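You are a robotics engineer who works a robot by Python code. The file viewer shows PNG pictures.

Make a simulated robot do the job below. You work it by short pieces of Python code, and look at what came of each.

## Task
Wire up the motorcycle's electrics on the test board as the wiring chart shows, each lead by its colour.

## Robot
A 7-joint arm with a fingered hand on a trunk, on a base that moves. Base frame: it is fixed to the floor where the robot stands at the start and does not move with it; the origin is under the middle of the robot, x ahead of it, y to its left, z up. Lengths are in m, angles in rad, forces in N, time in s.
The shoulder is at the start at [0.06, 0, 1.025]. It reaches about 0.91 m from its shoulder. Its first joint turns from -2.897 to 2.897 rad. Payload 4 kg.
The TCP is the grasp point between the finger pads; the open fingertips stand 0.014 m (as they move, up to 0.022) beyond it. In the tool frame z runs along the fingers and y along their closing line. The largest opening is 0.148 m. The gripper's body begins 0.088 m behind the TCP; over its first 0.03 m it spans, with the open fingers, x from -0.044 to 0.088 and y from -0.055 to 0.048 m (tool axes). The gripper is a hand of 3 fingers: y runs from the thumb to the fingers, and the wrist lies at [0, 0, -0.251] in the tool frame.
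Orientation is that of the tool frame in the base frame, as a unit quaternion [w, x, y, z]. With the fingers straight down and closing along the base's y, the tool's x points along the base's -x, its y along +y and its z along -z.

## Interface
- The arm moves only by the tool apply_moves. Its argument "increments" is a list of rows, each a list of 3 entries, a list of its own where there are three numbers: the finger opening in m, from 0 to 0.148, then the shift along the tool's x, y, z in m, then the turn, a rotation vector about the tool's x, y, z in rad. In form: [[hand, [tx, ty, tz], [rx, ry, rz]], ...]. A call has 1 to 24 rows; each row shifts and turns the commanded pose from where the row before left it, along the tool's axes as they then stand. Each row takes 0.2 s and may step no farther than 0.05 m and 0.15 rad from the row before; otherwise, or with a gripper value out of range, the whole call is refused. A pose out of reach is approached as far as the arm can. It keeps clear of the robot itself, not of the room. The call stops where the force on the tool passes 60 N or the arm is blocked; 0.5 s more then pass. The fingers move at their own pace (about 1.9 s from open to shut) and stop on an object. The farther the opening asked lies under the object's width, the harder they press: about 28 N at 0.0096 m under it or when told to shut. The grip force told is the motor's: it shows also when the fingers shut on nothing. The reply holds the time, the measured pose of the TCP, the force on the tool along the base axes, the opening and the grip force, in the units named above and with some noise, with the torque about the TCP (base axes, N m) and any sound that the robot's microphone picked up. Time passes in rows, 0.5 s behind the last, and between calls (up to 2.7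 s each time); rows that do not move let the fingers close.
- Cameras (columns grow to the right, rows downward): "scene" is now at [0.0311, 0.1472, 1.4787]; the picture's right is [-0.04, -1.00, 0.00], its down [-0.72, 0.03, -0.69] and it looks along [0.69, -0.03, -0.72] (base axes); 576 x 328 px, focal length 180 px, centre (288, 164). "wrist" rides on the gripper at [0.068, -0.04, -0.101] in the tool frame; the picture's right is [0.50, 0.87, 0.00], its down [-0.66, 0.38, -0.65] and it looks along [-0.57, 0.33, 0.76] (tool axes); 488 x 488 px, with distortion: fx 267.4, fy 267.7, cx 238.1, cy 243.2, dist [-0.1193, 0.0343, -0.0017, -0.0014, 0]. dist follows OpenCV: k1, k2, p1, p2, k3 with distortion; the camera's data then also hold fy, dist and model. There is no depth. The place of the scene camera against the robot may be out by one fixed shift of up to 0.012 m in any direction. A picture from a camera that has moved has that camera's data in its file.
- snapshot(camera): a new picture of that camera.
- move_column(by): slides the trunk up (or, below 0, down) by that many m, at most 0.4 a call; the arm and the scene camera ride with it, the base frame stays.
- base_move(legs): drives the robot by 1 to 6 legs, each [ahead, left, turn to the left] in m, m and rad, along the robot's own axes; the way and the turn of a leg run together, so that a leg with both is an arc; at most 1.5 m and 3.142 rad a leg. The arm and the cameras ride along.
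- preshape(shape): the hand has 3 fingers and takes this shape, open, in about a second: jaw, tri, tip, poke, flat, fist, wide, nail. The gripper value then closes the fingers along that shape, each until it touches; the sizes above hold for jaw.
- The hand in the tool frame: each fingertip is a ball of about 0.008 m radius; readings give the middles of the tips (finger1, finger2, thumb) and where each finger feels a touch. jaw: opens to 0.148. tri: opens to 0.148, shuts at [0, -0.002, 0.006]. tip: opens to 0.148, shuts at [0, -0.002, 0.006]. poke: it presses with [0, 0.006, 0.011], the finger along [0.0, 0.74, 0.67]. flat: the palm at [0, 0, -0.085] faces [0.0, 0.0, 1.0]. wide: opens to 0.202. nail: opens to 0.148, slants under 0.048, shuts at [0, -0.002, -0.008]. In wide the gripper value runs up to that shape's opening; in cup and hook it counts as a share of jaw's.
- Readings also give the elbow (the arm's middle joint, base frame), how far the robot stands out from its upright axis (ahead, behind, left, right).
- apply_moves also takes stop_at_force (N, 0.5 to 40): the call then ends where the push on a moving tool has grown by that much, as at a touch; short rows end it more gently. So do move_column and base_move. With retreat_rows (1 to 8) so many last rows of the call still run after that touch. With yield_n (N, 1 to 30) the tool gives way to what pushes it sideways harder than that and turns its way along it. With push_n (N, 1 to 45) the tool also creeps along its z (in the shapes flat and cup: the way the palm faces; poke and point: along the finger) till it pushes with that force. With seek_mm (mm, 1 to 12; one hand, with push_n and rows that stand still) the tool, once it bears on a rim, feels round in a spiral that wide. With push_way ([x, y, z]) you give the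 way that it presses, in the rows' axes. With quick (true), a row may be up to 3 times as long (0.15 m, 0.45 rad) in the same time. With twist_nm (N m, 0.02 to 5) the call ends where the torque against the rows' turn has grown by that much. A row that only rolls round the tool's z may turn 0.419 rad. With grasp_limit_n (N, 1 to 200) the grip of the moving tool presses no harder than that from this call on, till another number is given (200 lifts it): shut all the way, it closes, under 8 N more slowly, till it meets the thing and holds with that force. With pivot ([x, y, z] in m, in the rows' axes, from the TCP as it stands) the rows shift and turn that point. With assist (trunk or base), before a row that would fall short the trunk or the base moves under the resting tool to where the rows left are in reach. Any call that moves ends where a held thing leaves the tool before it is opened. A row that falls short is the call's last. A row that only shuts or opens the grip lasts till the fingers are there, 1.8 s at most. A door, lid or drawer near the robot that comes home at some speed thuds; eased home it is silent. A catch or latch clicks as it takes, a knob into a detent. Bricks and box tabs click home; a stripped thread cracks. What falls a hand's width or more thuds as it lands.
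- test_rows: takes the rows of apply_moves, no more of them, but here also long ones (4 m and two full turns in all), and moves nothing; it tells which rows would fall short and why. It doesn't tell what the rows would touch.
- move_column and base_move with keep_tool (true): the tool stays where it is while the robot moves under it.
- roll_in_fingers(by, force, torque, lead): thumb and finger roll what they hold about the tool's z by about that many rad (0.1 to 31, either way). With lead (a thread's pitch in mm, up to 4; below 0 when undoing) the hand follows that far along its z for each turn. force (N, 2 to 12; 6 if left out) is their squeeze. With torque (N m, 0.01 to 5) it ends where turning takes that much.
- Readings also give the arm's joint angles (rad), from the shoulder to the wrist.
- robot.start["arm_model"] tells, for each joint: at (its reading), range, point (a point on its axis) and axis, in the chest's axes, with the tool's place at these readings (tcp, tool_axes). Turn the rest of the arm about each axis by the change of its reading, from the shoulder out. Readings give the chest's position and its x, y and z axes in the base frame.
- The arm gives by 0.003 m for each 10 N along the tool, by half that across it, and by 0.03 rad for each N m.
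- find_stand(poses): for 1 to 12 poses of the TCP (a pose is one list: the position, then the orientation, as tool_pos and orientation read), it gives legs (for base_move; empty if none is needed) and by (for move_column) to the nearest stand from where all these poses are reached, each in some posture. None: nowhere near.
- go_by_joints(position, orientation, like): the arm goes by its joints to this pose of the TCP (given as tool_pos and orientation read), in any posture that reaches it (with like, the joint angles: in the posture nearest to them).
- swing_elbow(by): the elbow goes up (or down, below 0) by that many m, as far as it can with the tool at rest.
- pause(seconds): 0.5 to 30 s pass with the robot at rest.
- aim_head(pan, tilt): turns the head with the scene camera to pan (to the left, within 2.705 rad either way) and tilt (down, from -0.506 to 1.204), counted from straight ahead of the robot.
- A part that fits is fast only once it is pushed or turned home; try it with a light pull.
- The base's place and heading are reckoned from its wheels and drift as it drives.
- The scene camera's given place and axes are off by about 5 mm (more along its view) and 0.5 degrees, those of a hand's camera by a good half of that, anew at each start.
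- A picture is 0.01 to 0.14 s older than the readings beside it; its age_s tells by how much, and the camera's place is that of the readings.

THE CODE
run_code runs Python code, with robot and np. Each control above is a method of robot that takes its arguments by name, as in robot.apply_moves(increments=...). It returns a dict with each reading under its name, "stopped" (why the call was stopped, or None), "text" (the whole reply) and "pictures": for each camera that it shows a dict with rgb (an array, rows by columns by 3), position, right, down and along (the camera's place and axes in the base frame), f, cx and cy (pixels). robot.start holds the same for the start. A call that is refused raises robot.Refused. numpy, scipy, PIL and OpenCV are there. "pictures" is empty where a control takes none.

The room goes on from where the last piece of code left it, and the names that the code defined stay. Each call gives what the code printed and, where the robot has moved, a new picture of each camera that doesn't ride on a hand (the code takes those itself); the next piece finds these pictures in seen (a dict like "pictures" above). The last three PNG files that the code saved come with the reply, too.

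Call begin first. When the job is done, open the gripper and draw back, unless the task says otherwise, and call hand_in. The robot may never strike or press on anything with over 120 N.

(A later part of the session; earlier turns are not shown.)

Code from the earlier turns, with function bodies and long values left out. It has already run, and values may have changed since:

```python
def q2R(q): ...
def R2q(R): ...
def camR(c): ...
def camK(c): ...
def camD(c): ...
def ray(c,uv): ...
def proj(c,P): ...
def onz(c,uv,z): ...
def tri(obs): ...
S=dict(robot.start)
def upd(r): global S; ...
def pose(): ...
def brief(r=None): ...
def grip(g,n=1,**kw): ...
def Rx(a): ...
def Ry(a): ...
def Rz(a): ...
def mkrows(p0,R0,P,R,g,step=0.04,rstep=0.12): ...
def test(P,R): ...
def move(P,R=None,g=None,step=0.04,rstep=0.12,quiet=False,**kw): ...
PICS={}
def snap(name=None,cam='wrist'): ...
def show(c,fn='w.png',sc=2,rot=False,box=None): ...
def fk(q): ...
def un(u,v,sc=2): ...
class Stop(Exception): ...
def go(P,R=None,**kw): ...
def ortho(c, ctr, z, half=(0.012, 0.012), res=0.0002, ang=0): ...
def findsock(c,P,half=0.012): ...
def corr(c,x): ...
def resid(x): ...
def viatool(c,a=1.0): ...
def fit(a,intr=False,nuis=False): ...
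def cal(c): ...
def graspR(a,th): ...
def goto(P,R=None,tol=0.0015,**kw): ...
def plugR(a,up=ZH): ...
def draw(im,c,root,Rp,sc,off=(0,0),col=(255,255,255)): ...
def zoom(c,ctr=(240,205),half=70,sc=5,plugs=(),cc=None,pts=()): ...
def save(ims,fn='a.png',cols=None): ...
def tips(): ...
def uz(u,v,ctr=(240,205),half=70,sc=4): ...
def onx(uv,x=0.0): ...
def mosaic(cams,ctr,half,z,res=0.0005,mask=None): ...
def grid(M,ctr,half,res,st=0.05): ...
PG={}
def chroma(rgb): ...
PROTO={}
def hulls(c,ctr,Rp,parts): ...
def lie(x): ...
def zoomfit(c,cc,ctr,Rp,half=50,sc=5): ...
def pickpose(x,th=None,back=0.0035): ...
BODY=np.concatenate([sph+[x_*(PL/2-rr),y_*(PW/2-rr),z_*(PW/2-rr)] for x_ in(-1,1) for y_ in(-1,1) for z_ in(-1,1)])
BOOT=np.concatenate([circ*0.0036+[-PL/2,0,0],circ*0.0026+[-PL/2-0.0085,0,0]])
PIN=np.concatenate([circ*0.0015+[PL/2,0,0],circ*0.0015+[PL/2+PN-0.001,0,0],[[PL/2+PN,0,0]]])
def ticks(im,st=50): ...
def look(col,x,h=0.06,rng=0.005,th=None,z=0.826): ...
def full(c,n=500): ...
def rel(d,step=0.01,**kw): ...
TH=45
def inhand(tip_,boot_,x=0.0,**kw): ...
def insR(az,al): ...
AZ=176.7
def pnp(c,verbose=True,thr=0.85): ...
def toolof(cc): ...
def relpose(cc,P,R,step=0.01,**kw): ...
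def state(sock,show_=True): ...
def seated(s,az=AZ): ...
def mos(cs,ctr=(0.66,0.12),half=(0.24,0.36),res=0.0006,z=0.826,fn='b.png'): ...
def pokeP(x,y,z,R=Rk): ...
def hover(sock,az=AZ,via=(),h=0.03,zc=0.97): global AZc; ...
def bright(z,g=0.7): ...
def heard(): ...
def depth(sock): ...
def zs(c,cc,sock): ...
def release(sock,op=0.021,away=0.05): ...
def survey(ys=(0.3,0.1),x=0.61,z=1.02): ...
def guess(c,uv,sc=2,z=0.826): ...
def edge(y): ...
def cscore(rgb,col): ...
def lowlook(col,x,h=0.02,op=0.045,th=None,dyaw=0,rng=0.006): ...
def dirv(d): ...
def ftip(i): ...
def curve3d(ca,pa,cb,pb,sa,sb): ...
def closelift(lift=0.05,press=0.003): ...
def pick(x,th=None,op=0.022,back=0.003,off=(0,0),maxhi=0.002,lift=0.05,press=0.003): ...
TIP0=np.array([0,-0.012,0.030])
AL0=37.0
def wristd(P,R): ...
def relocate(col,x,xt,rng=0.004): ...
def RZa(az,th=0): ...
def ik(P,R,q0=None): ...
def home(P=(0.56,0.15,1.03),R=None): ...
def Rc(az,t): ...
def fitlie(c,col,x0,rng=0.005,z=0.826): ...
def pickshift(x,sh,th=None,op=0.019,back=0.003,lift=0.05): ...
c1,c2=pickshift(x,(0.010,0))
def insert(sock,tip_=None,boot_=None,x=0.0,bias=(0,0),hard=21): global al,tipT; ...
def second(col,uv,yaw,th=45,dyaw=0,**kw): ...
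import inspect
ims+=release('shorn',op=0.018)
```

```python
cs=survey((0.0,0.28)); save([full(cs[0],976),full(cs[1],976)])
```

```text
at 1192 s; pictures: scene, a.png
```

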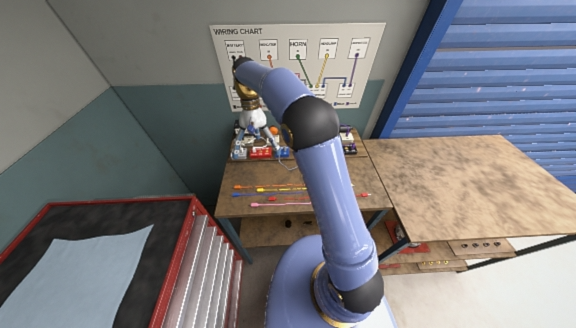

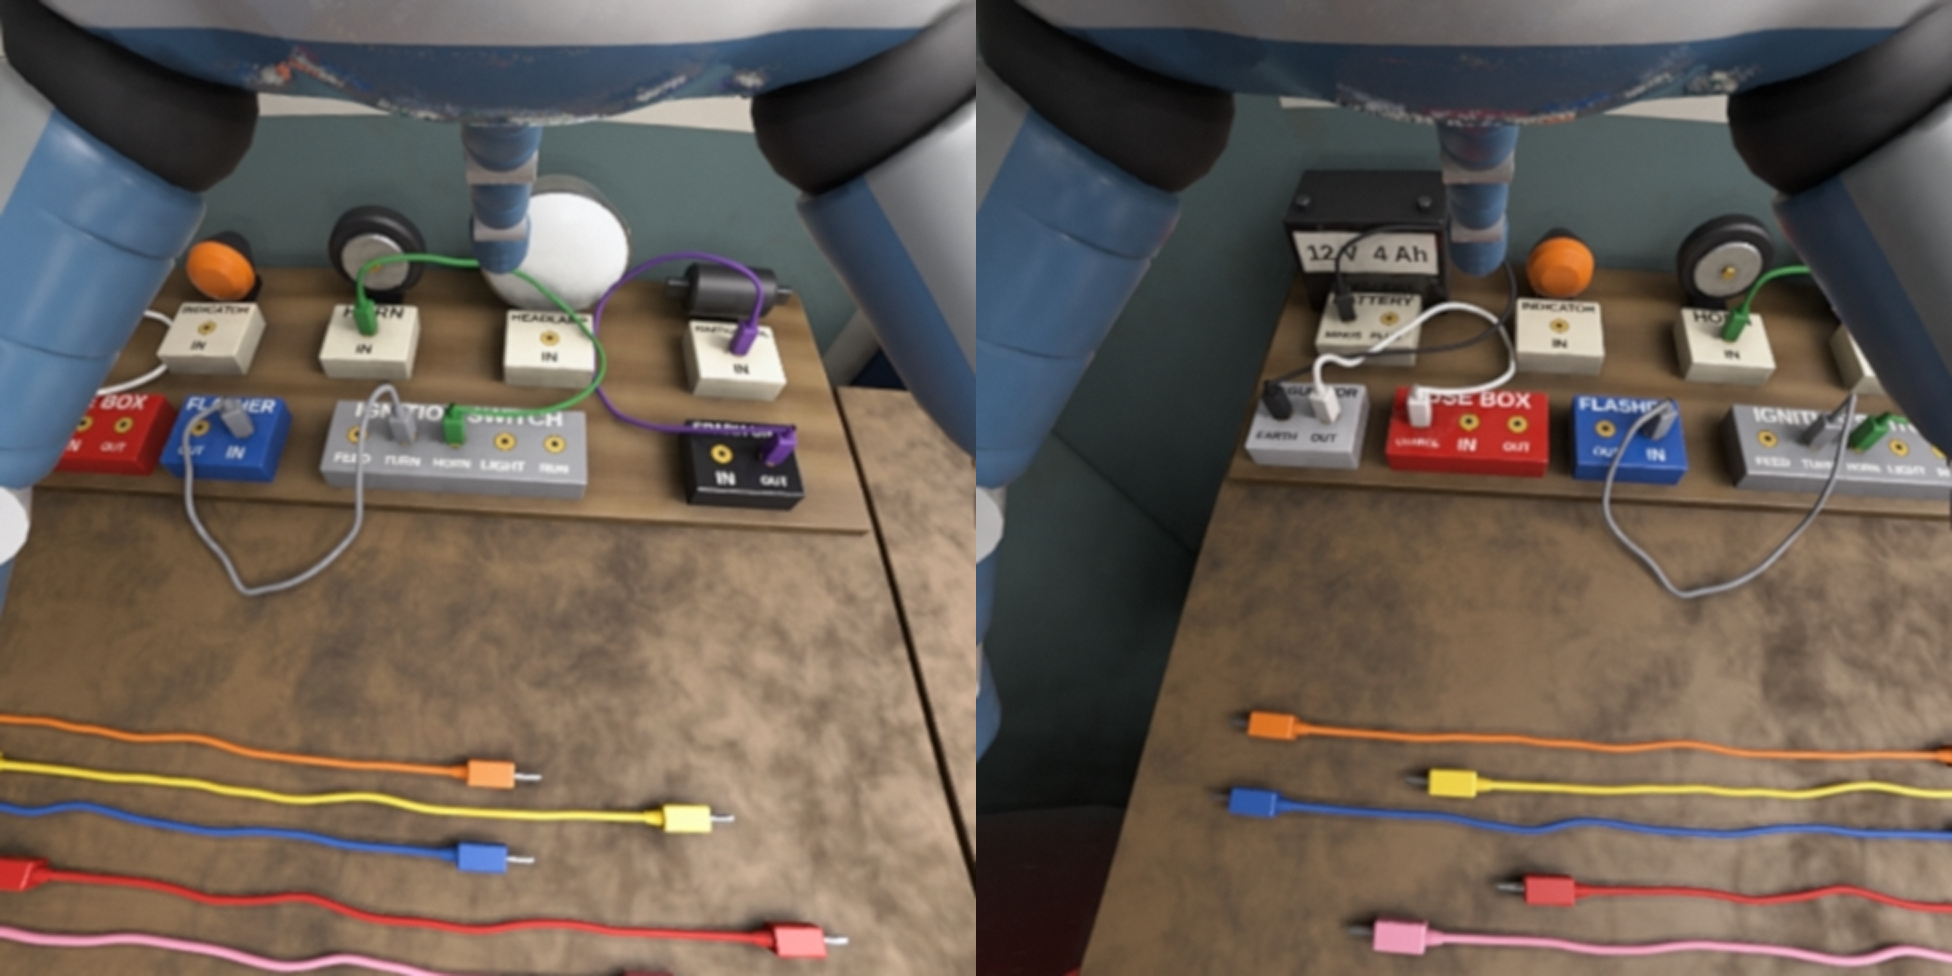

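```python
import types
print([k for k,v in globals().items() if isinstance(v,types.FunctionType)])
print(PG['orange'] if 'orange' in PG else PG.keys())
print(S['joint angles'],pose())
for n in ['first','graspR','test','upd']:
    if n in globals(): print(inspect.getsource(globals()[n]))
```

```text
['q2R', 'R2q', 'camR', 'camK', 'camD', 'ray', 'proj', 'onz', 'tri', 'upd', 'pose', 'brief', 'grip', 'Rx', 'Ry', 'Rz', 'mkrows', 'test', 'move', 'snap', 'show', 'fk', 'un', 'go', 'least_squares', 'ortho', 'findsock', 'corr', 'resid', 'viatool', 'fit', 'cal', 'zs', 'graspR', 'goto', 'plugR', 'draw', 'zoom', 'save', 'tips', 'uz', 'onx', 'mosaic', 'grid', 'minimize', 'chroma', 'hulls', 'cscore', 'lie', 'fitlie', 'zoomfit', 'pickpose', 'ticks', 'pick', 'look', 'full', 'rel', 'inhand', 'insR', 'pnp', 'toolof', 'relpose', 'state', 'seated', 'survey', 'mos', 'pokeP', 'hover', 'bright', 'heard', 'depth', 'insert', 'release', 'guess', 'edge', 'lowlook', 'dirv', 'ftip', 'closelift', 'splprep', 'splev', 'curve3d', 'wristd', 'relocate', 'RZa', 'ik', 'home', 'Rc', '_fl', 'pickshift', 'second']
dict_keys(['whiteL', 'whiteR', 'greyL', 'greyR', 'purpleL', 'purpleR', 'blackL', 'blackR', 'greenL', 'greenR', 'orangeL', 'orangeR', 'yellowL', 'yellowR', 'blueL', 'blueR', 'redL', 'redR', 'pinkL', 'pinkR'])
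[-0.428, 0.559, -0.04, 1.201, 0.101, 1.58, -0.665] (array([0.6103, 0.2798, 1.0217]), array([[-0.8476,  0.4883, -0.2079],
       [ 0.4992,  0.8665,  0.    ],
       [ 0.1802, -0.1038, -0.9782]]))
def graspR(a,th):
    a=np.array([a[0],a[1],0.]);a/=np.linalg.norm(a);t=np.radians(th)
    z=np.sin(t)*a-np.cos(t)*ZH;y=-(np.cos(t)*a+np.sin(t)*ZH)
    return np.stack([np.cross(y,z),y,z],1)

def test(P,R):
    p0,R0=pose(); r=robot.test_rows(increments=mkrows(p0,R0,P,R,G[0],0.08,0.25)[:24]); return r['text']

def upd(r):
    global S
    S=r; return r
at 1192 s; pictures: none, as the robot has not moved
```

```python
def first(col,end,th=45,dyaw=0,qmin=0.3,shift=None,**kw):
    x=list(PG[col+end])[:3]
    if end=='L': go([x[0],x[1]-0.06,1.02],RZa(170,5),g=0.1,quiet=True)
    go([x[0]-0.01,x[1]-0.02*np.sin(x[2]),1.0],RZa(np.degrees(x[2]),10),g=0.1,quiet=True)
    x,q,c=look(col,x,h=0.06,rng=0.004,th=th-2); assert q>qmin
    x,q,c=lowlook(col,x,h=0.024,op=0.045,rng=0.004,th=th,dyaw=dyaw); i1=zoomfit(c,cal(c),*lie(x),half=42); save([i1],'b.png'); assert q>qmin
    xx=[x[0],x[1],x[2]+np.radians(dyaw)]
    c1,c2=pick(xx,th=th,**kw) if shift is None else pickshift(xx,shift,th=th,**kw)
    save([i1,bright(zoom(c1,sc=3)),bright(zoom(c2,sc=3))],'b.png')
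print(PG['orangeL'],TH)
P,R=pickpose(PG['orangeL']); print(ik(P,R))
first('orange','L',qmin=0.5)
```

```text
[0.5795, 0.38849999999999996, np.float64(1.53588974175501)] 45
(array([-0.3052,  0.6215,  0.0231,  1.9826,  1.34  ,  0.7347,  0.7885]), np.float64(6.229370042628903e-05))
fit orange [0.5782 0.3917] yaw 88.3 q 0.95
fit orange [0.5779 0.3917] yaw 89.1 q 0.99 None [0.0, 0.22, -0.01]
down: off [ 0.0007  0.0007 -0.001 ] touch [[0.0128, 0.012, 0.0149], [-0.0123, 0.0123, 0.0145], None] True
w 0.0124 ff 12.3 tips [[0.0119, 0.0036, 0.0039], [-0.0106, 0.0033, 0.0046], [-0.0004, -0.0053, 0.0022]] touch [[0.0062, 0.0042, 0.004], [-0.0049, 0.0048, 0.0037], [-0.0001, -0.002, 0.0058]] F [0.5, 0.0, -0.3]
at 1214 s; pictures: scene, b.png
```

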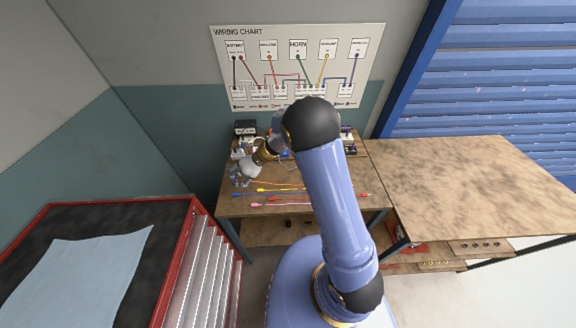

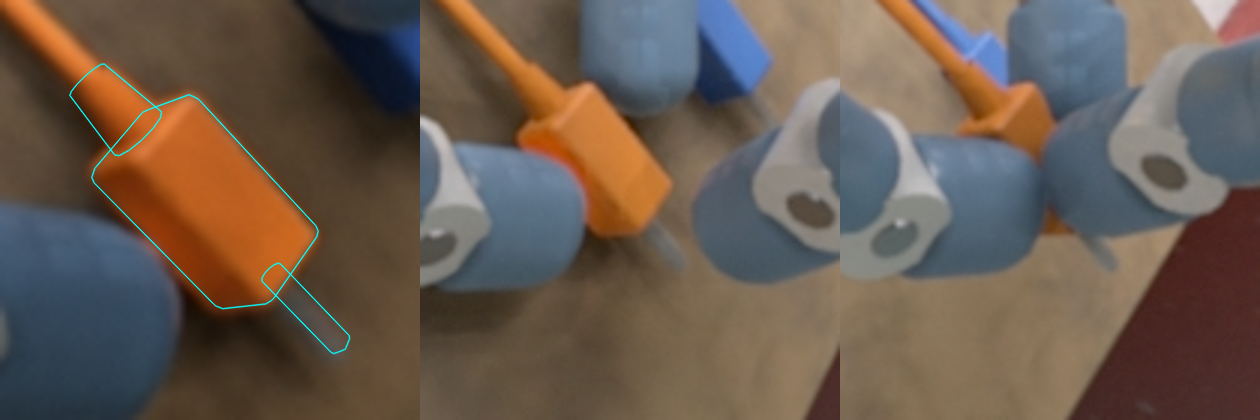

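```python
c=hover('ind',az=AZ,via=[([0.61,0.32,0.94],RZa(125,10)),([0.70,0.24,0.96],insR(AZ,AL0))],zc=0.96,h=0.02)
```

```text
w 0.01 ff 12.1 tips [[0.0119, 0.0033, 0.0056], [-0.0114, 0.0025, 0.0048], [0.0002, -0.0053, 0.0021]] touch [[0.0064, 0.0031, 0.0048], [-0.0063, 0.0029, 0.0043], [-0.0006, -0.0013, 0.0057]] F [-0.1, -0.5, -0.6]
at 1223 s; pictures: scene, a.png
```

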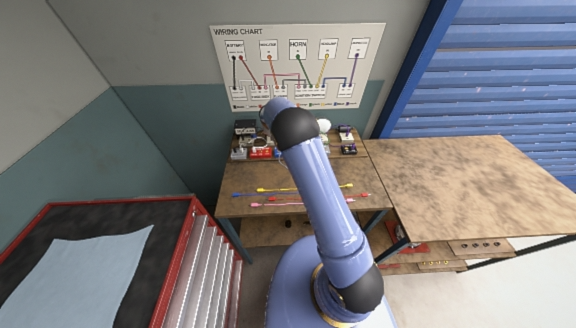

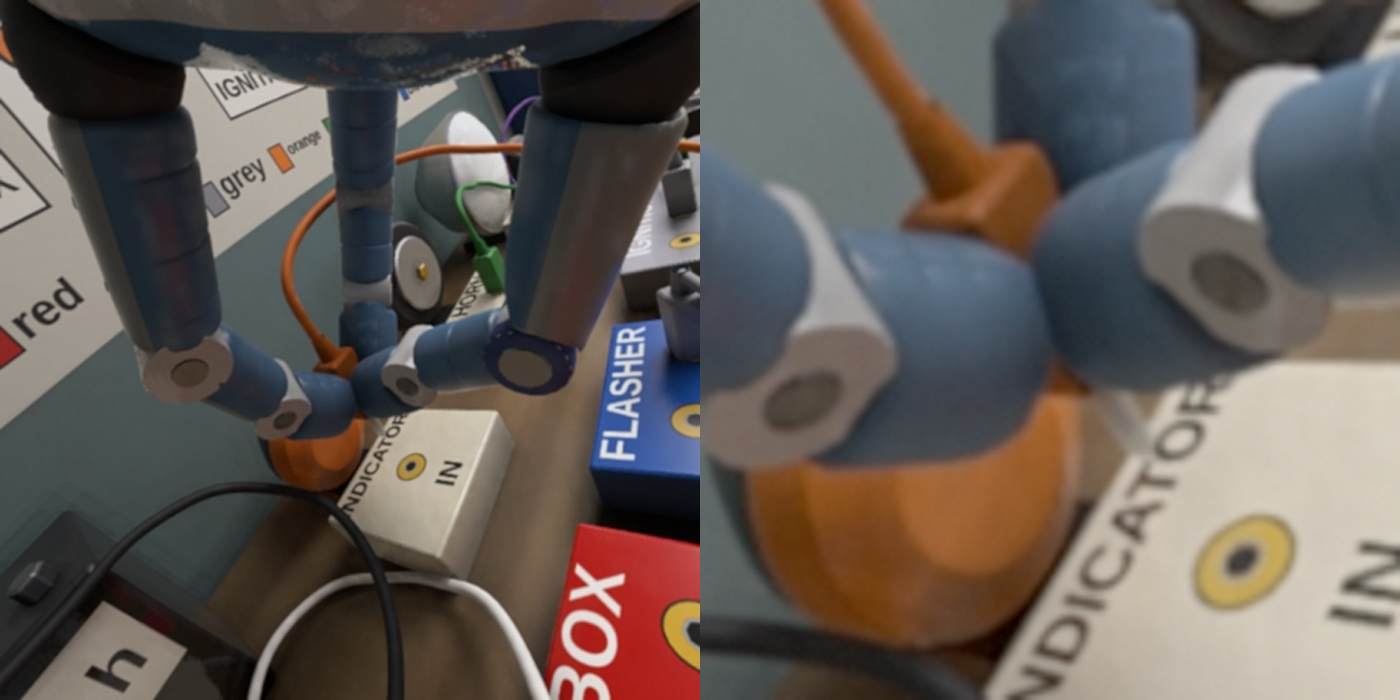

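```python
print(inhand((439,445),(218,115),0.0,sc=5)); print(TIP0,BODY.min(0),BODY.max(0),BOOT.min(0),BOOT.max(0),PIN.min(0),PIN.max(0))
c=snap(); z=zoom(c,ctr=(235,195),half=45,sc=10); save([bright(z)])
```

```text
tip [ 0.     -0.0103  0.0321] len 0.0465 angle 32.8
(array([ 0.    , -0.0103,  0.0321]), np.float64(32.79811641889187))
[ 0.    -0.012  0.03 ] [-0.0118 -0.006  -0.006 ] [0.0118 0.006  0.006 ] [-0.0203 -0.0036 -0.0036] [-0.0118  0.0036  0.0036] [ 0.0118 -0.0015 -0.0015] [0.0258 0.0015 0.0015]
at 1223 s; pictures: a.png
```

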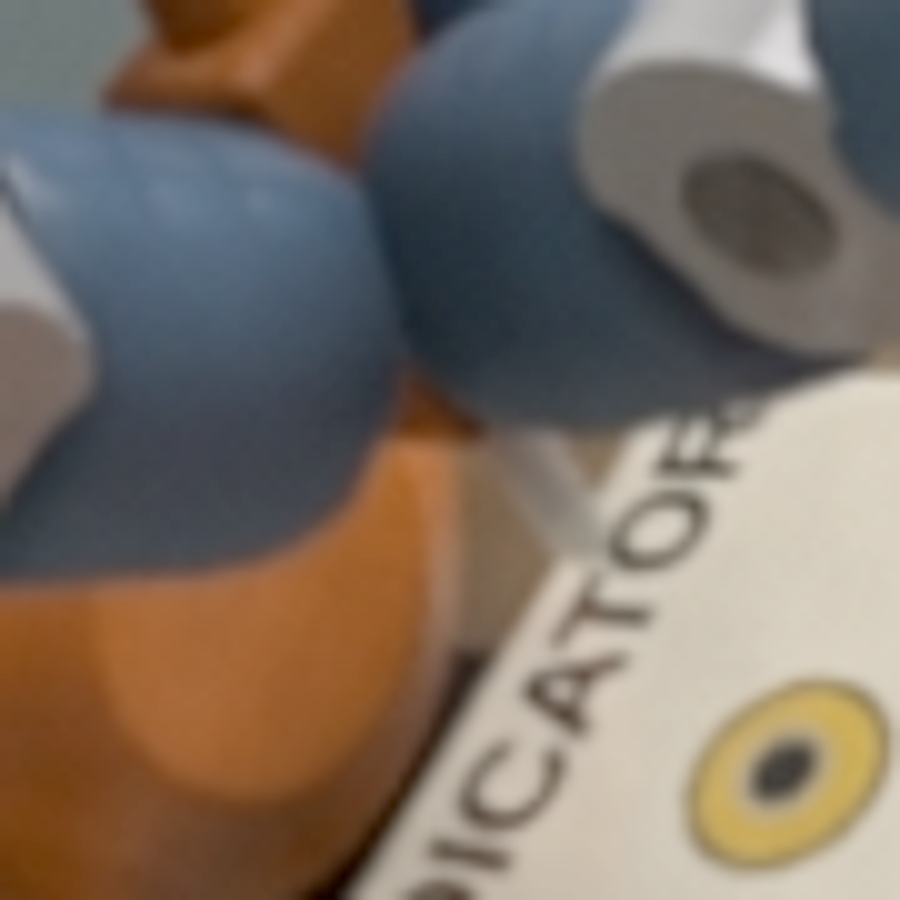

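```python
ims=insert('ind',(443,446),(218,115)); ims+=release('ind',op=0.021); save(ims)
```

```text
tip [ 0.     -0.0108  0.0319] len 0.0466 angle 33.4
start [-0.1 -0.3  2.5] | 3.5:0.5 | 5.9:3.5 | 7.5:2.4 | squeeze | 8.6:3.8 | 9.7:4.5 | 10.8:8.9 | 12.0:10.1 | 14.5:8.7['heard: snap'] | 15.7:9.2
end [ -1.    0.6 -15.7] [-1.2, -0.5, 9.2]
w 0.0101 ff 21.0 tips [[0.0116, 0.0033, 0.004], [-0.0105, 0.0014, 0.0052], [0.0006, -0.003, 0.0005]] touch [[0.0067, 0.0035, 0.0043], [-0.0066, 0.0032, 0.0041], [-0.0006, -0.0003, 0.0048]] F [-1.2, -0.5, 9.2]
pull [4.2, 1.8, -0.5, -1.6] []
pnp ['fout', 'feed'] dx mm [-0.1  0.2 -0.6] res 0.04
at 1240 s; pictures: scene, a.png
```

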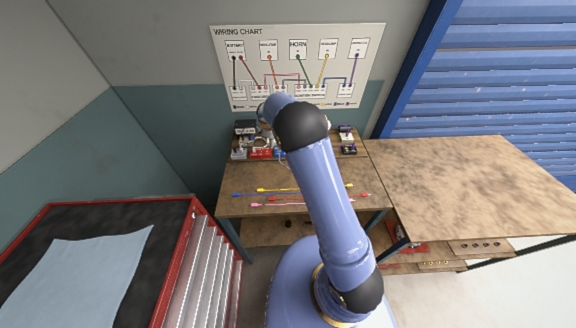

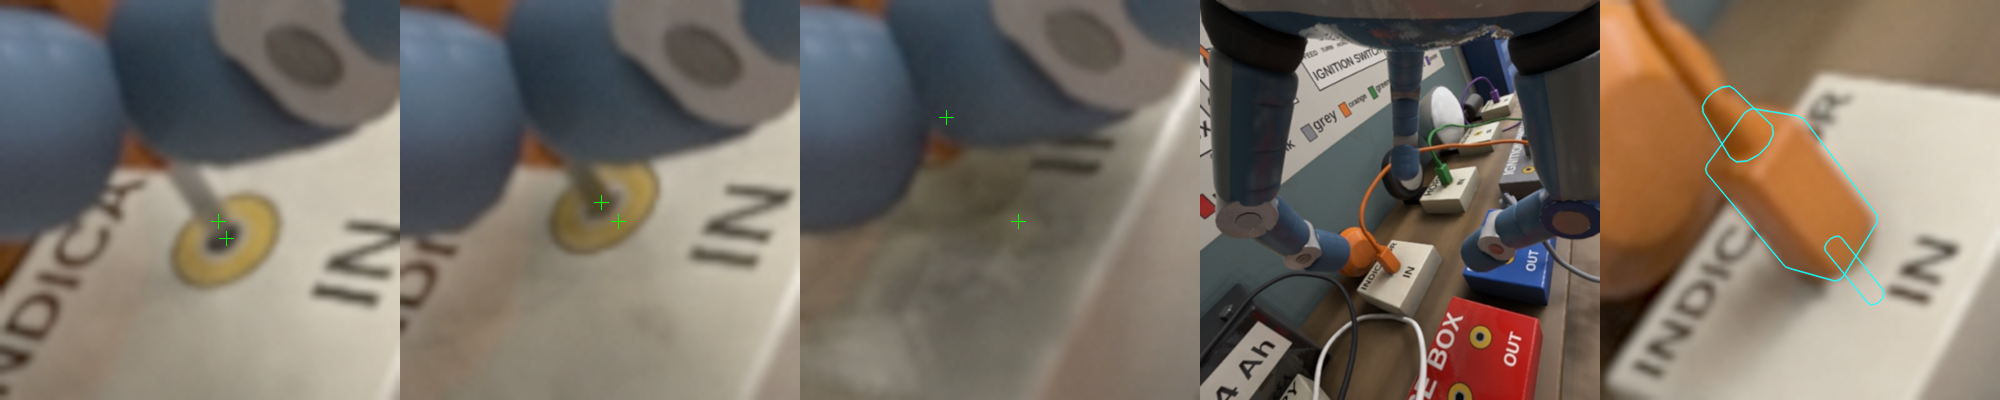

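```python
rel([-0.01,0,0.04],0.01); cs=survey((0.10,)); save([full(cs[0],976)])
```

```text
at 1248 s; pictures: scene, a.png
```

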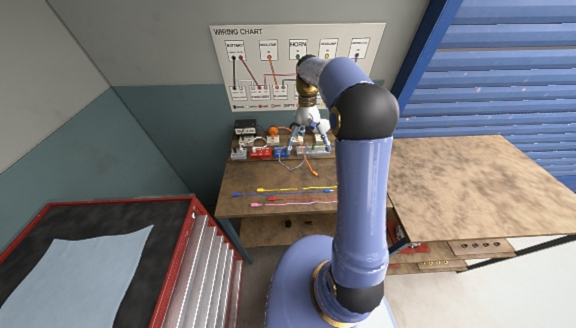

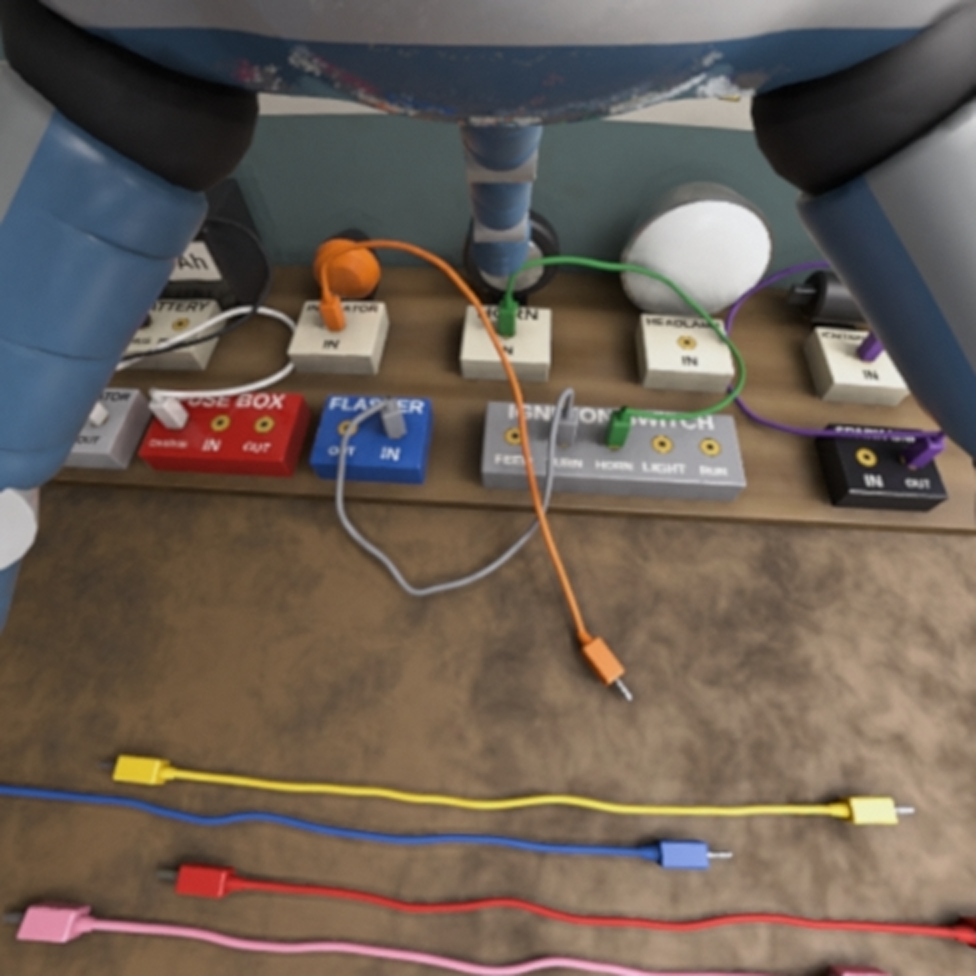

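```python
second('orange',(603,660),-147)
```

```text
[0.6169 0.0439] -146.60520342171017 0.5079881973769965
Traceback (most recent call last):
  File "code134", line 1, in <module>
    second('orange',(603,660),-147)
    ~~~~~~^^^^^^^^^^^^^^^^^^^^^^^^^
  File "code120", line 31, in second
    c=cs[-1]; x,q=fitlie(c,col,guess(c,uv)+[np.radians(yaw)]); print(np.round(x[:2],4),np.degrees(x[2]),q); assert q>0.55
                                                                                                                   ^^^^^^
AssertionError
at 1248 s; pictures: none, as the robot has not moved
```

```python
def second(col,uv,yaw,th=45,dyaw=0,qmin=0.3,**kw):
    c=cs[-1]; x,q=fitlie(c,col,guess(c,uv)+[np.radians(yaw)]); print(np.round(x[:2],4),np.degrees(x[2]),q); assert q>qmin
    x0=np.array(x)
    P,R=pickpose([x[0],x[1],x[2]+np.radians(dyaw)],th)
    print('ik',ik(P,R),'knuckles',[np.round(P+R@np.array([s*0.043,0.025,-0.040]),3) for s in(1,-1)])
    go([x[0]-0.02,x[1],1.0],RZa(np.degrees(x[2]),10),g=0.1,quiet=True)
    x,q,c=look(col,x,h=0.06,rng=0.004,th=th-2); assert q>qmin
    x,q,c=lowlook(col,x,h=0.024,op=0.045,rng=0.004,th=th,dyaw=dyaw); i1=zoomfit(c,cal(c),*lie(x),half=42); save([i1],'b.png'); XL[:]=x
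    assert q>qmin and np.linalg.norm(np.array(x[:2])-x0[:2])<0.003 and abs(x[2]-x0[2])<0.12
    c1,c2=pick([x[0],x[1],x[2]+np.radians(dyaw)],th=th,**kw); save([i1,bright(zoom(c1,sc=3)),bright(zoom(c2,sc=3))],'b.png')
XL=[]
second('orange',(603,660),-147)
```

```text
[0.6169 0.0439] -146.60520342171017 0.5079881973769965
ik (array([-0.1259,  1.0476, -0.0085,  1.0941, -0.3183,  1.7209, -0.3924]), np.float64(4.908196606535994e-06)) knuckles [array([0.636, 0.108, 0.851]), array([0.683, 0.036, 0.851])]
fit orange [0.6158 0.0452] yaw -150.2 q 0.04
Traceback (most recent call last):
  File "code135", line 12, in <module>
    second('orange',(603,660),-147)
    ~~~~~~^^^^^^^^^^^^^^^^^^^^^^^^^
  File "code135", line 7, in second
    x,q,c=look(col,x,h=0.06,rng=0.004,th=th-2); assert q>qmin
                                                       ^^^^^^
AssertionError
at 1251 s; pictures: scene
```

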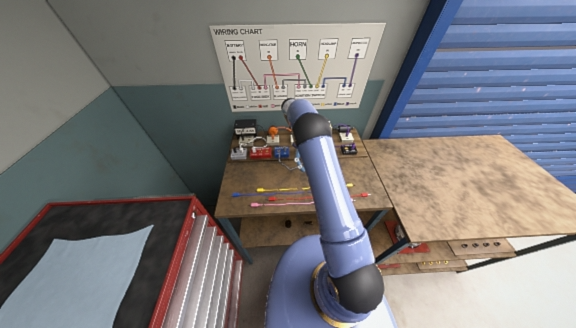

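```python
c=PICS['look']; x=[0.6169,0.0439,np.radians(-146.6)]
save([full(c,600),zoomfit(c,cal(c),*lie(x),half=50,sc=6)])
```

```text
at 1251 s; pictures: a.png
```

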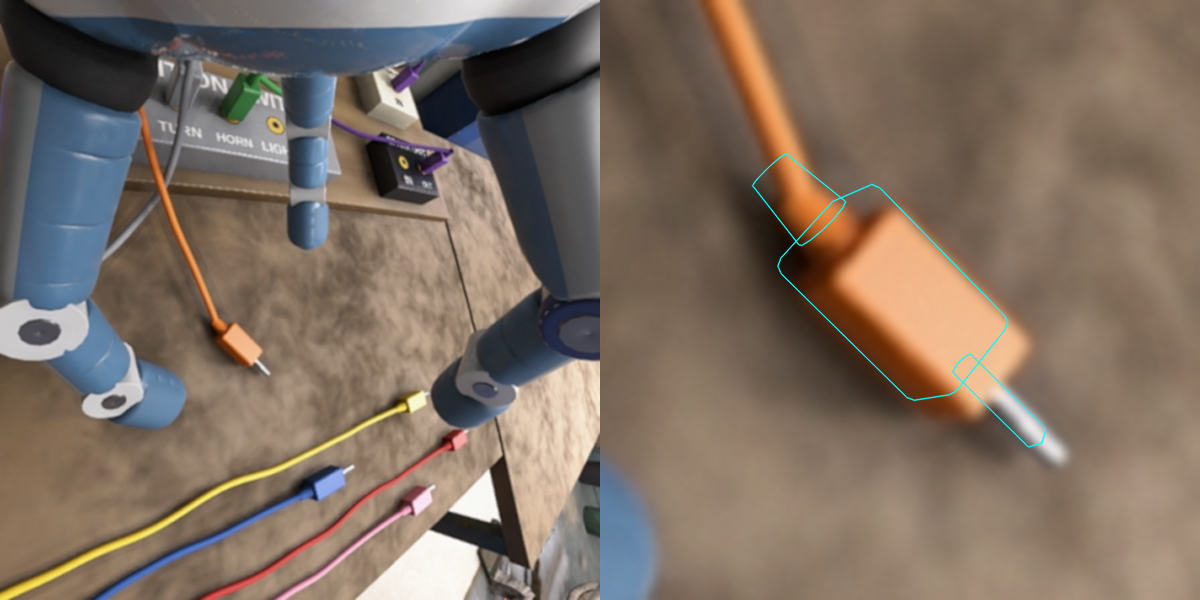

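```python
_cs0=cscore
def cscore(rgb,col):
    s=_cs0(rgb,col)
    f=rgb.astype(np.float32); d=f-f.min(-1,keepdims=True); m=d.max(-1)
    p=PROTO[col]-PROTO[col].min(); p=p/np.linalg.norm(p)
    cs_=(d@p)/(np.linalg.norm(d,axis=-1)+1e-6)
    thr={'orange':62,'yellow':66,'red':62,'pink':35,'blue':45,'green':25}.get(col,60)
    g=np.clip((m-thr)/20,-0.6,0.6); ok=cs_>0.96
    if col=='blue': ok&=(f[...,1]-f[...,0])<0.42*m
    return np.where(ok,np.maximum(s,g),s)
x,q=fitlie(c,'orange',x,0.004); print(x,np.degrees(x[2]),q)
i0=zoomfit(c,cal(c),*lie(x),half=42)
x,q,c=lowlook('orange',x,h=0.024,op=0.045,rng=0.004); save([i0,zoomfit(c,cal(c),*lie(x),half=42)])
```

```text
[np.float64(0.6141667855061878), np.float64(0.042015752712828716), np.float64(-2.5219008158758194)] -144.49427310028338 0.9932415542982694
fit orange [0.6143 0.0414] yaw -145.5 q 0.87 None [0.03, -0.41, 0.08]
at 1254 s; pictures: scene, a.png
```

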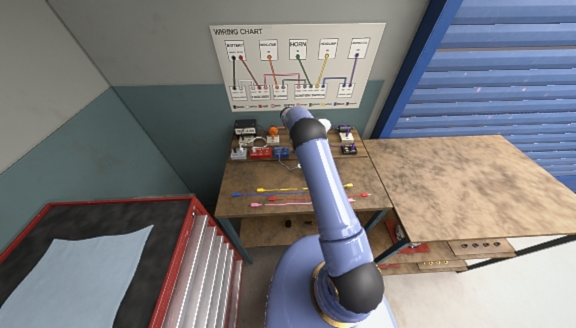

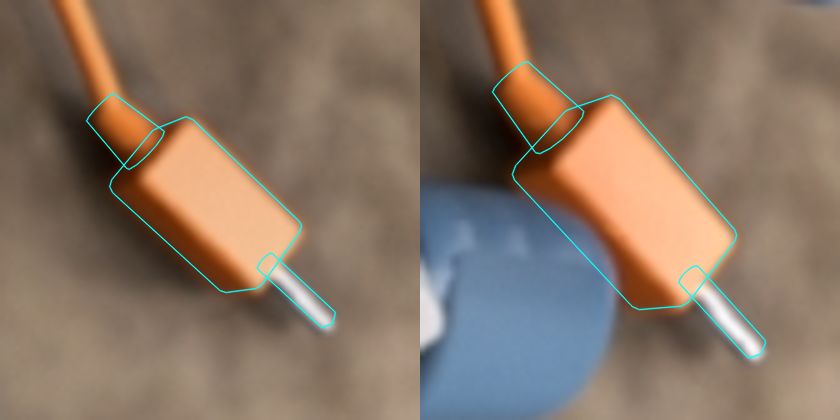

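```python
c1,c2=pick(x); save([bright(zoom(c1,sc=3)),bright(zoom(c2,sc=3))],'b.png')
c=hover('flout',az=170,via=[([0.635,0.09,0.94],RZa(-160,10)),([0.68,0.18,0.96],insR(170,AL0))],zc=0.95,h=0.035)
```

```text
down: off [ 0.0008  0.0003 -0.0008] touch [[0.013, 0.0116, 0.0152], [-0.0128, 0.0124, 0.0146], None] True
w 0.0137 ff 11.9 tips [[0.0119, 0.0037, 0.0036], [-0.0107, 0.0031, 0.0044], [-0.0001, -0.0077, 0.0018]] touch [[0.0058, 0.0034, 0.0031], [-0.0058, 0.0033, 0.0039], [-0.0001, -0.0031, 0.006]] F [-0.3, 0.6, 0.0]
w 0.0143 ff 11.3 tips [[0.0114, 0.004, 0.0041], [-0.0106, 0.0033, 0.0037], [0.0002, -0.0071, 0.0017]] touch [[0.0068, 0.0035, 0.0042], [-0.0066, 0.0031, 0.0039], [0.0, -0.0019, 0.006]] F [0.2, 0.1, 0.1]
at 1273 s; pictures: scene, b.png, a.png
```

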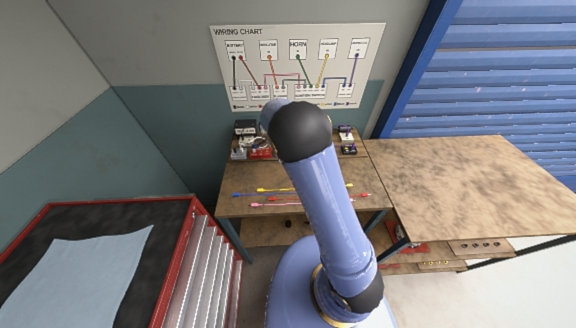

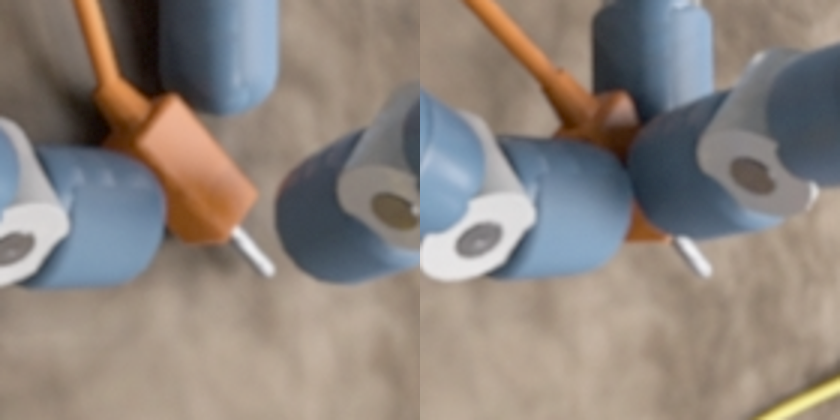

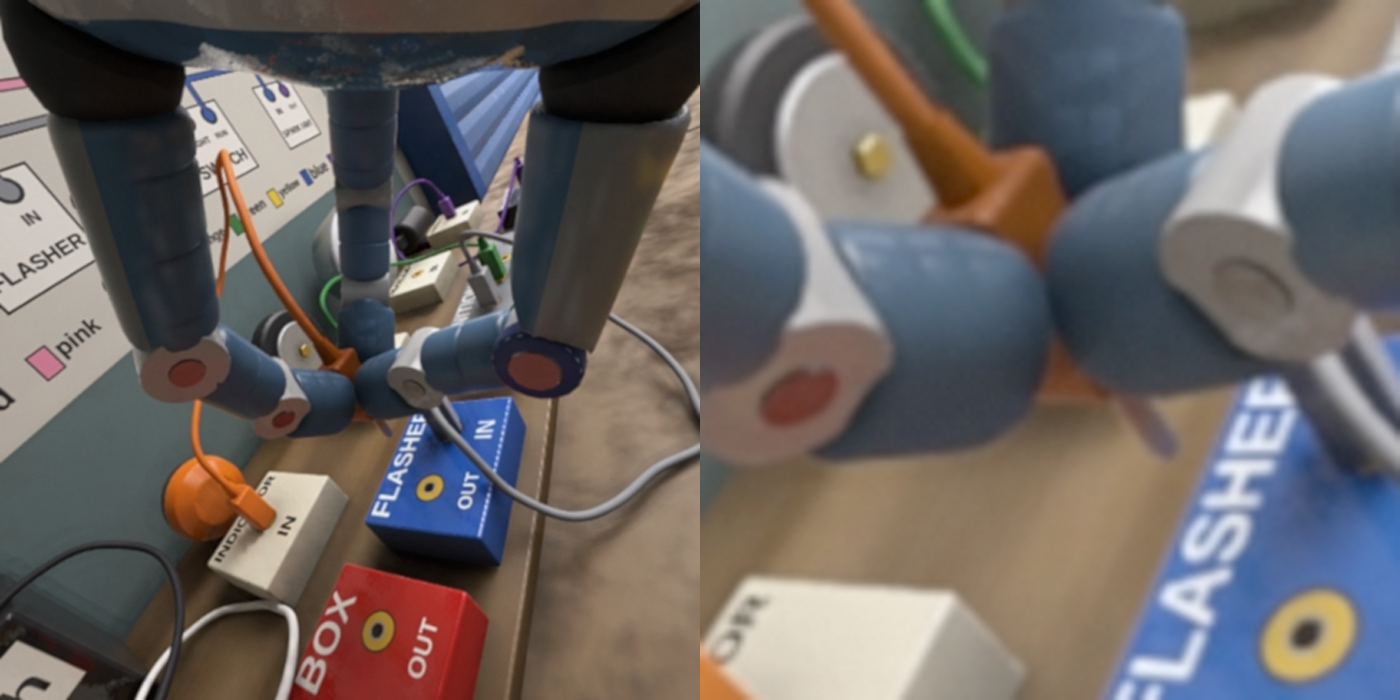

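```python
rel([0.008,0.004,-0.028],0.005); print(S['force']); rel([-0.008,-0.004,0],0.003); c=snap(); save([full(c,700),bright(zoom(c,sc=5))],'b.png'); tips()
ims=insert('flout',(467,448),(222,120)); ims+=release('flout',op=0.018); save(ims)
```

```text
[-0.3, -0.7, -0.5]
w 0.0135 ff 11.7 tips [[0.0114, 0.004, 0.0041], [-0.0106, 0.0041, 0.0041], [-0.0002, -0.0081, 0.0021]] touch [[0.0069, 0.0044, 0.004], [-0.0062, 0.0034, 0.0039], [0.0001, -0.002, 0.0068]] F [0.4, 0.2, 0.0]
tip [ 0.     -0.0135  0.0298] len 0.0459 angle 37.7
start [ 0.5 -0.1  2.5] | 3.1:2.8 | 3.7:4.1 | 6.7:3.5 | 7.9:6.9 | squeeze | 8.9:7.4 | 9.8:9.9 | 10.6:11.9 | 12.9:11.1['heard: snap']
end [ -0.9   0.3 -12.9] [-5.0, 0.4, 11.1]
w 0.0125 ff 20.6 tips [[0.011, 0.0028, 0.0035], [-0.0103, 0.003, 0.0038], [0.0004, -0.0044, 0.001]] touch [[0.0058, 0.0032, 0.0044], [-0.0079, 0.0033, 0.0038], [-0.0002, -0.0025, 0.0064]] F [-5.0, 0.4, 11.1]
pull [3.8, 1.1, -1.1, -1.4] []
pnp ['fin', 'fout', 'feed'] dx mm [ 0.3 -0.1 -1. ] res 0.09
at 1294 s; pictures: scene, b.png, a.png
```

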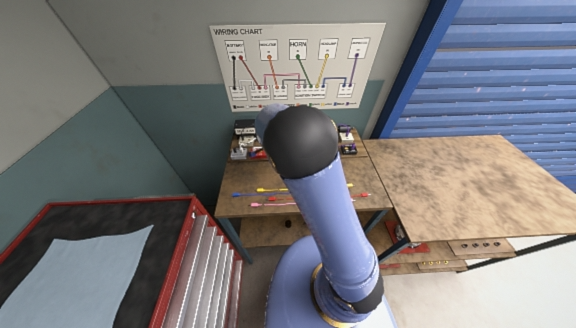

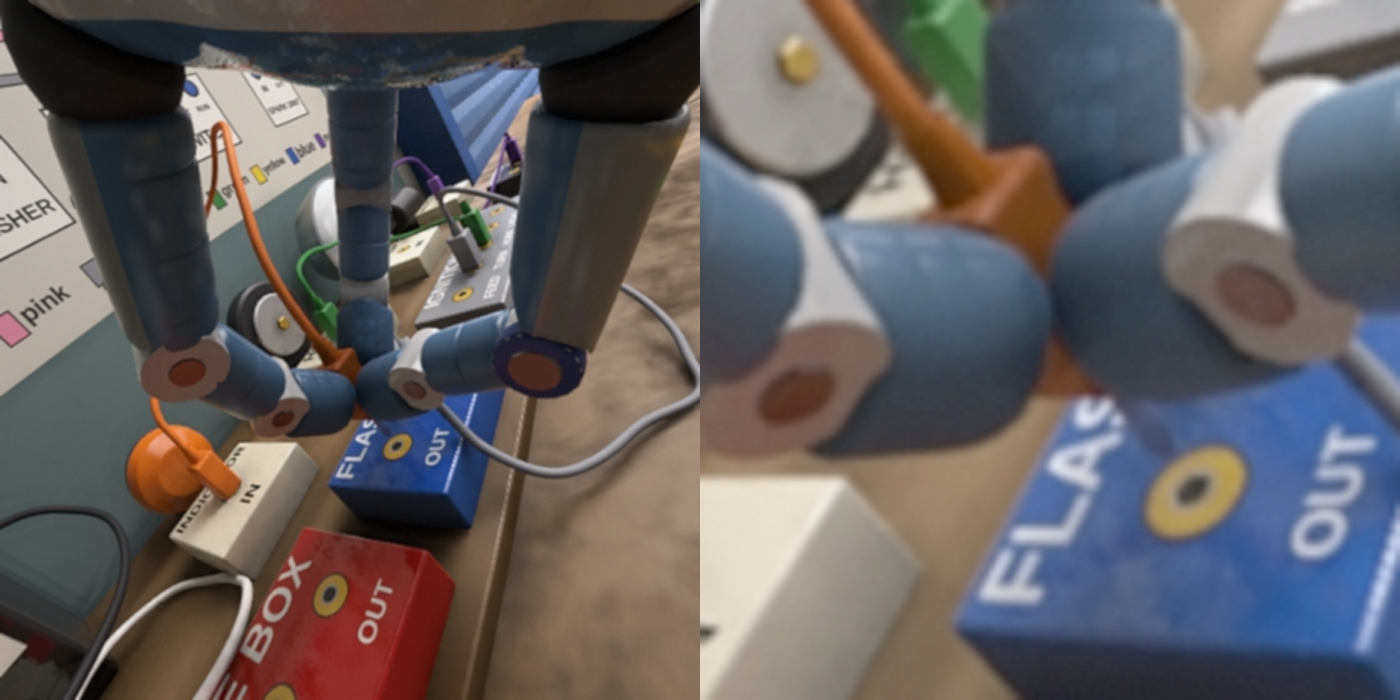

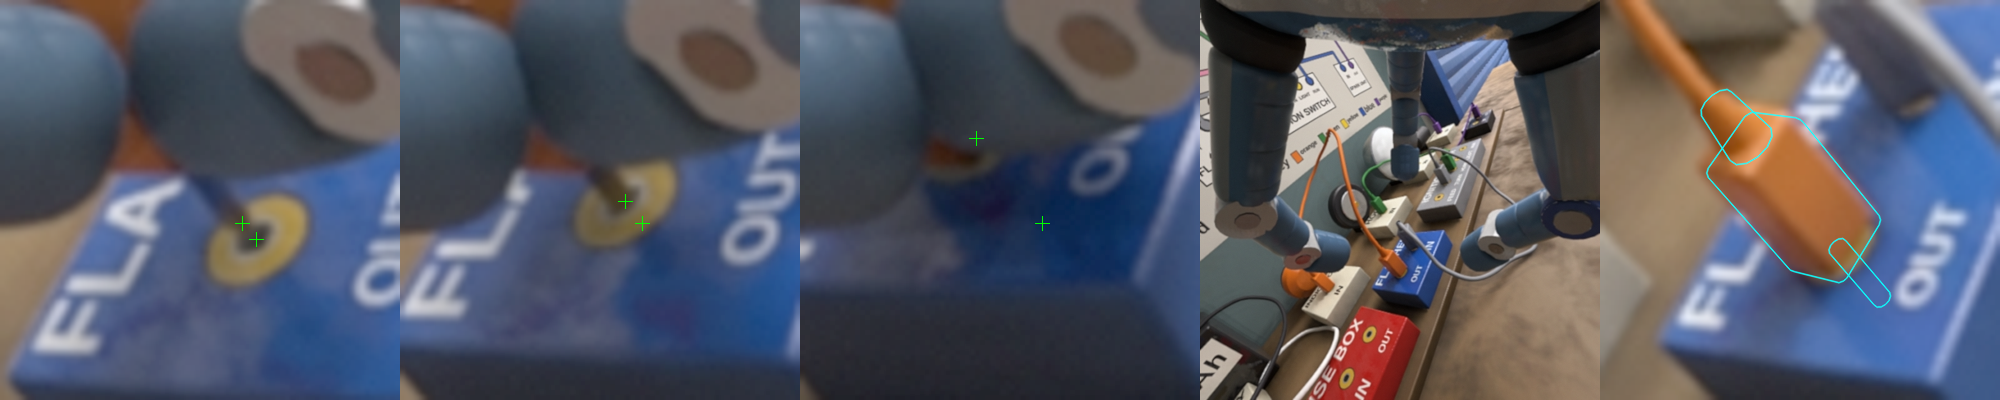

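```python
rel([-0.07,0,0.04],0.015)
go([0.58,0.08,1.02],RZa(-150,10),quiet=True)
print(PG['yellowR']); first('yellow','R',qmin=0.5)
```

```text
[0.5349999999999999, -0.09300000000000008, np.float64(-1.6231562043547265)]
fit yellow [ 0.5337 -0.0928] yaw -92.9 q 0.99
fit yellow [ 0.5339 -0.0937] yaw -92.9 q 0.99 None [0.04, -0.04, 0.23]
down: off [ 0.      0.0005 -0.0009] touch [None, [-0.0127, 0.0124, 0.0149], None] True
w 0.0068 ff 11.9 tips [[0.0099, 0.0042, 0.0051], [-0.0117, 0.0057, 0.0046], [-0.0005, -0.0041, 0.0042]] touch [[0.0055, 0.0054, 0.0044], [-0.0067, 0.0064, 0.0046], [0.0003, 0.0004, 0.0065]] F [-0.5, 0.0, -0.2]
at 1317 s; pictures: scene, b.png
```

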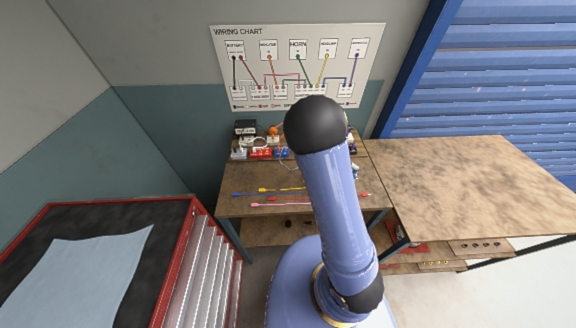

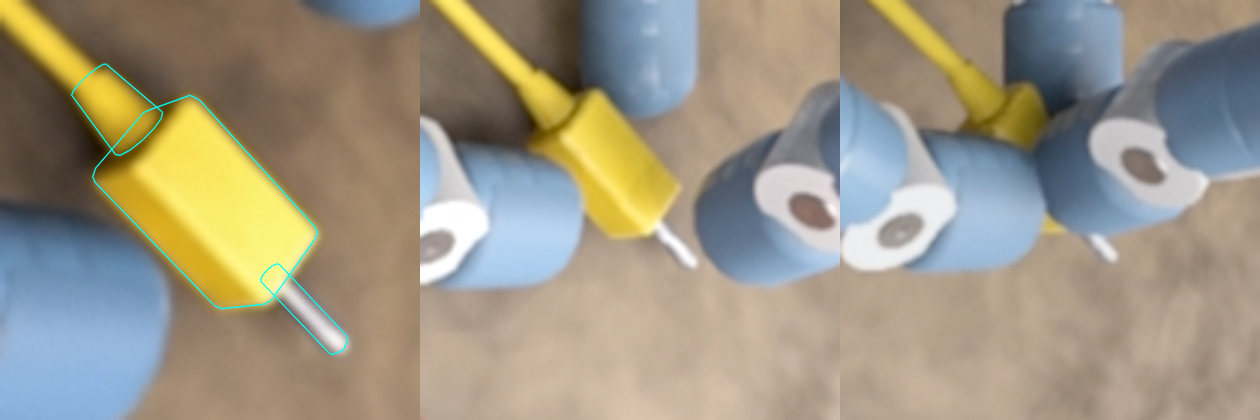

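```python
p,Rm=pose(); go([0.57,-0.15,0.87],Rm,step=0.015,quiet=True); go([0.60,-0.235,0.87],Rm,step=0.015,quiet=True); tips(); c=snap(); save([bright(zoom(c,sc=5)),full(c,700)])
```

```text
w 0.0069 ff 12.0 tips [[0.0104, 0.005, 0.0048], [-0.0117, 0.0057, 0.0046], [0.0005, -0.0044, 0.0037]] touch [[0.0051, 0.0051, 0.0054], [-0.0065, 0.0057, 0.0045], [0.0002, 0.0, 0.008]] F [0.6, 0.5, 0.3]
at 1320 s; pictures: scene, a.png
```

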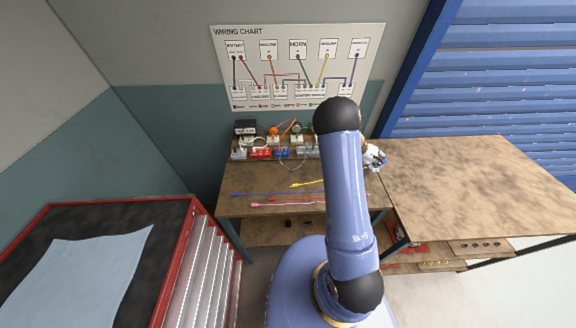

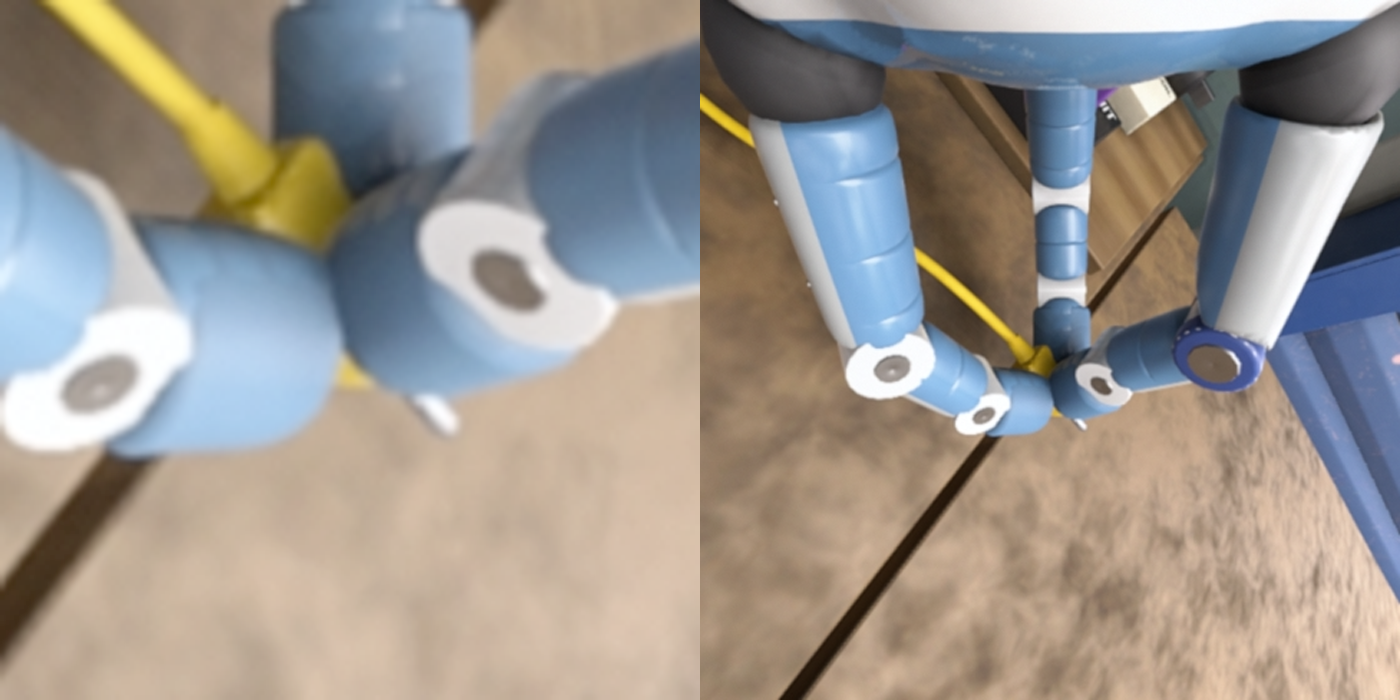

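```python
c=hover('head',az=AZ,via=[([0.63,-0.19,0.93],RZa(-125,10)),([0.70,-0.11,0.96],insR(AZ,AL0))],zc=0.96,h=0.045)
```

```text
w 0.0085 ff 12.0 tips [[0.0113, 0.0026, 0.0048], [-0.0116, 0.0052, 0.0041], [-0.0005, -0.0041, 0.0022]] touch [[0.0044, 0.0039, 0.0056], [-0.0072, 0.0036, 0.004], [-0.001, 0.0012, 0.0061]] F [-0.4, 0.5, -0.4]
at 1329 s; pictures: scene, a.png
```

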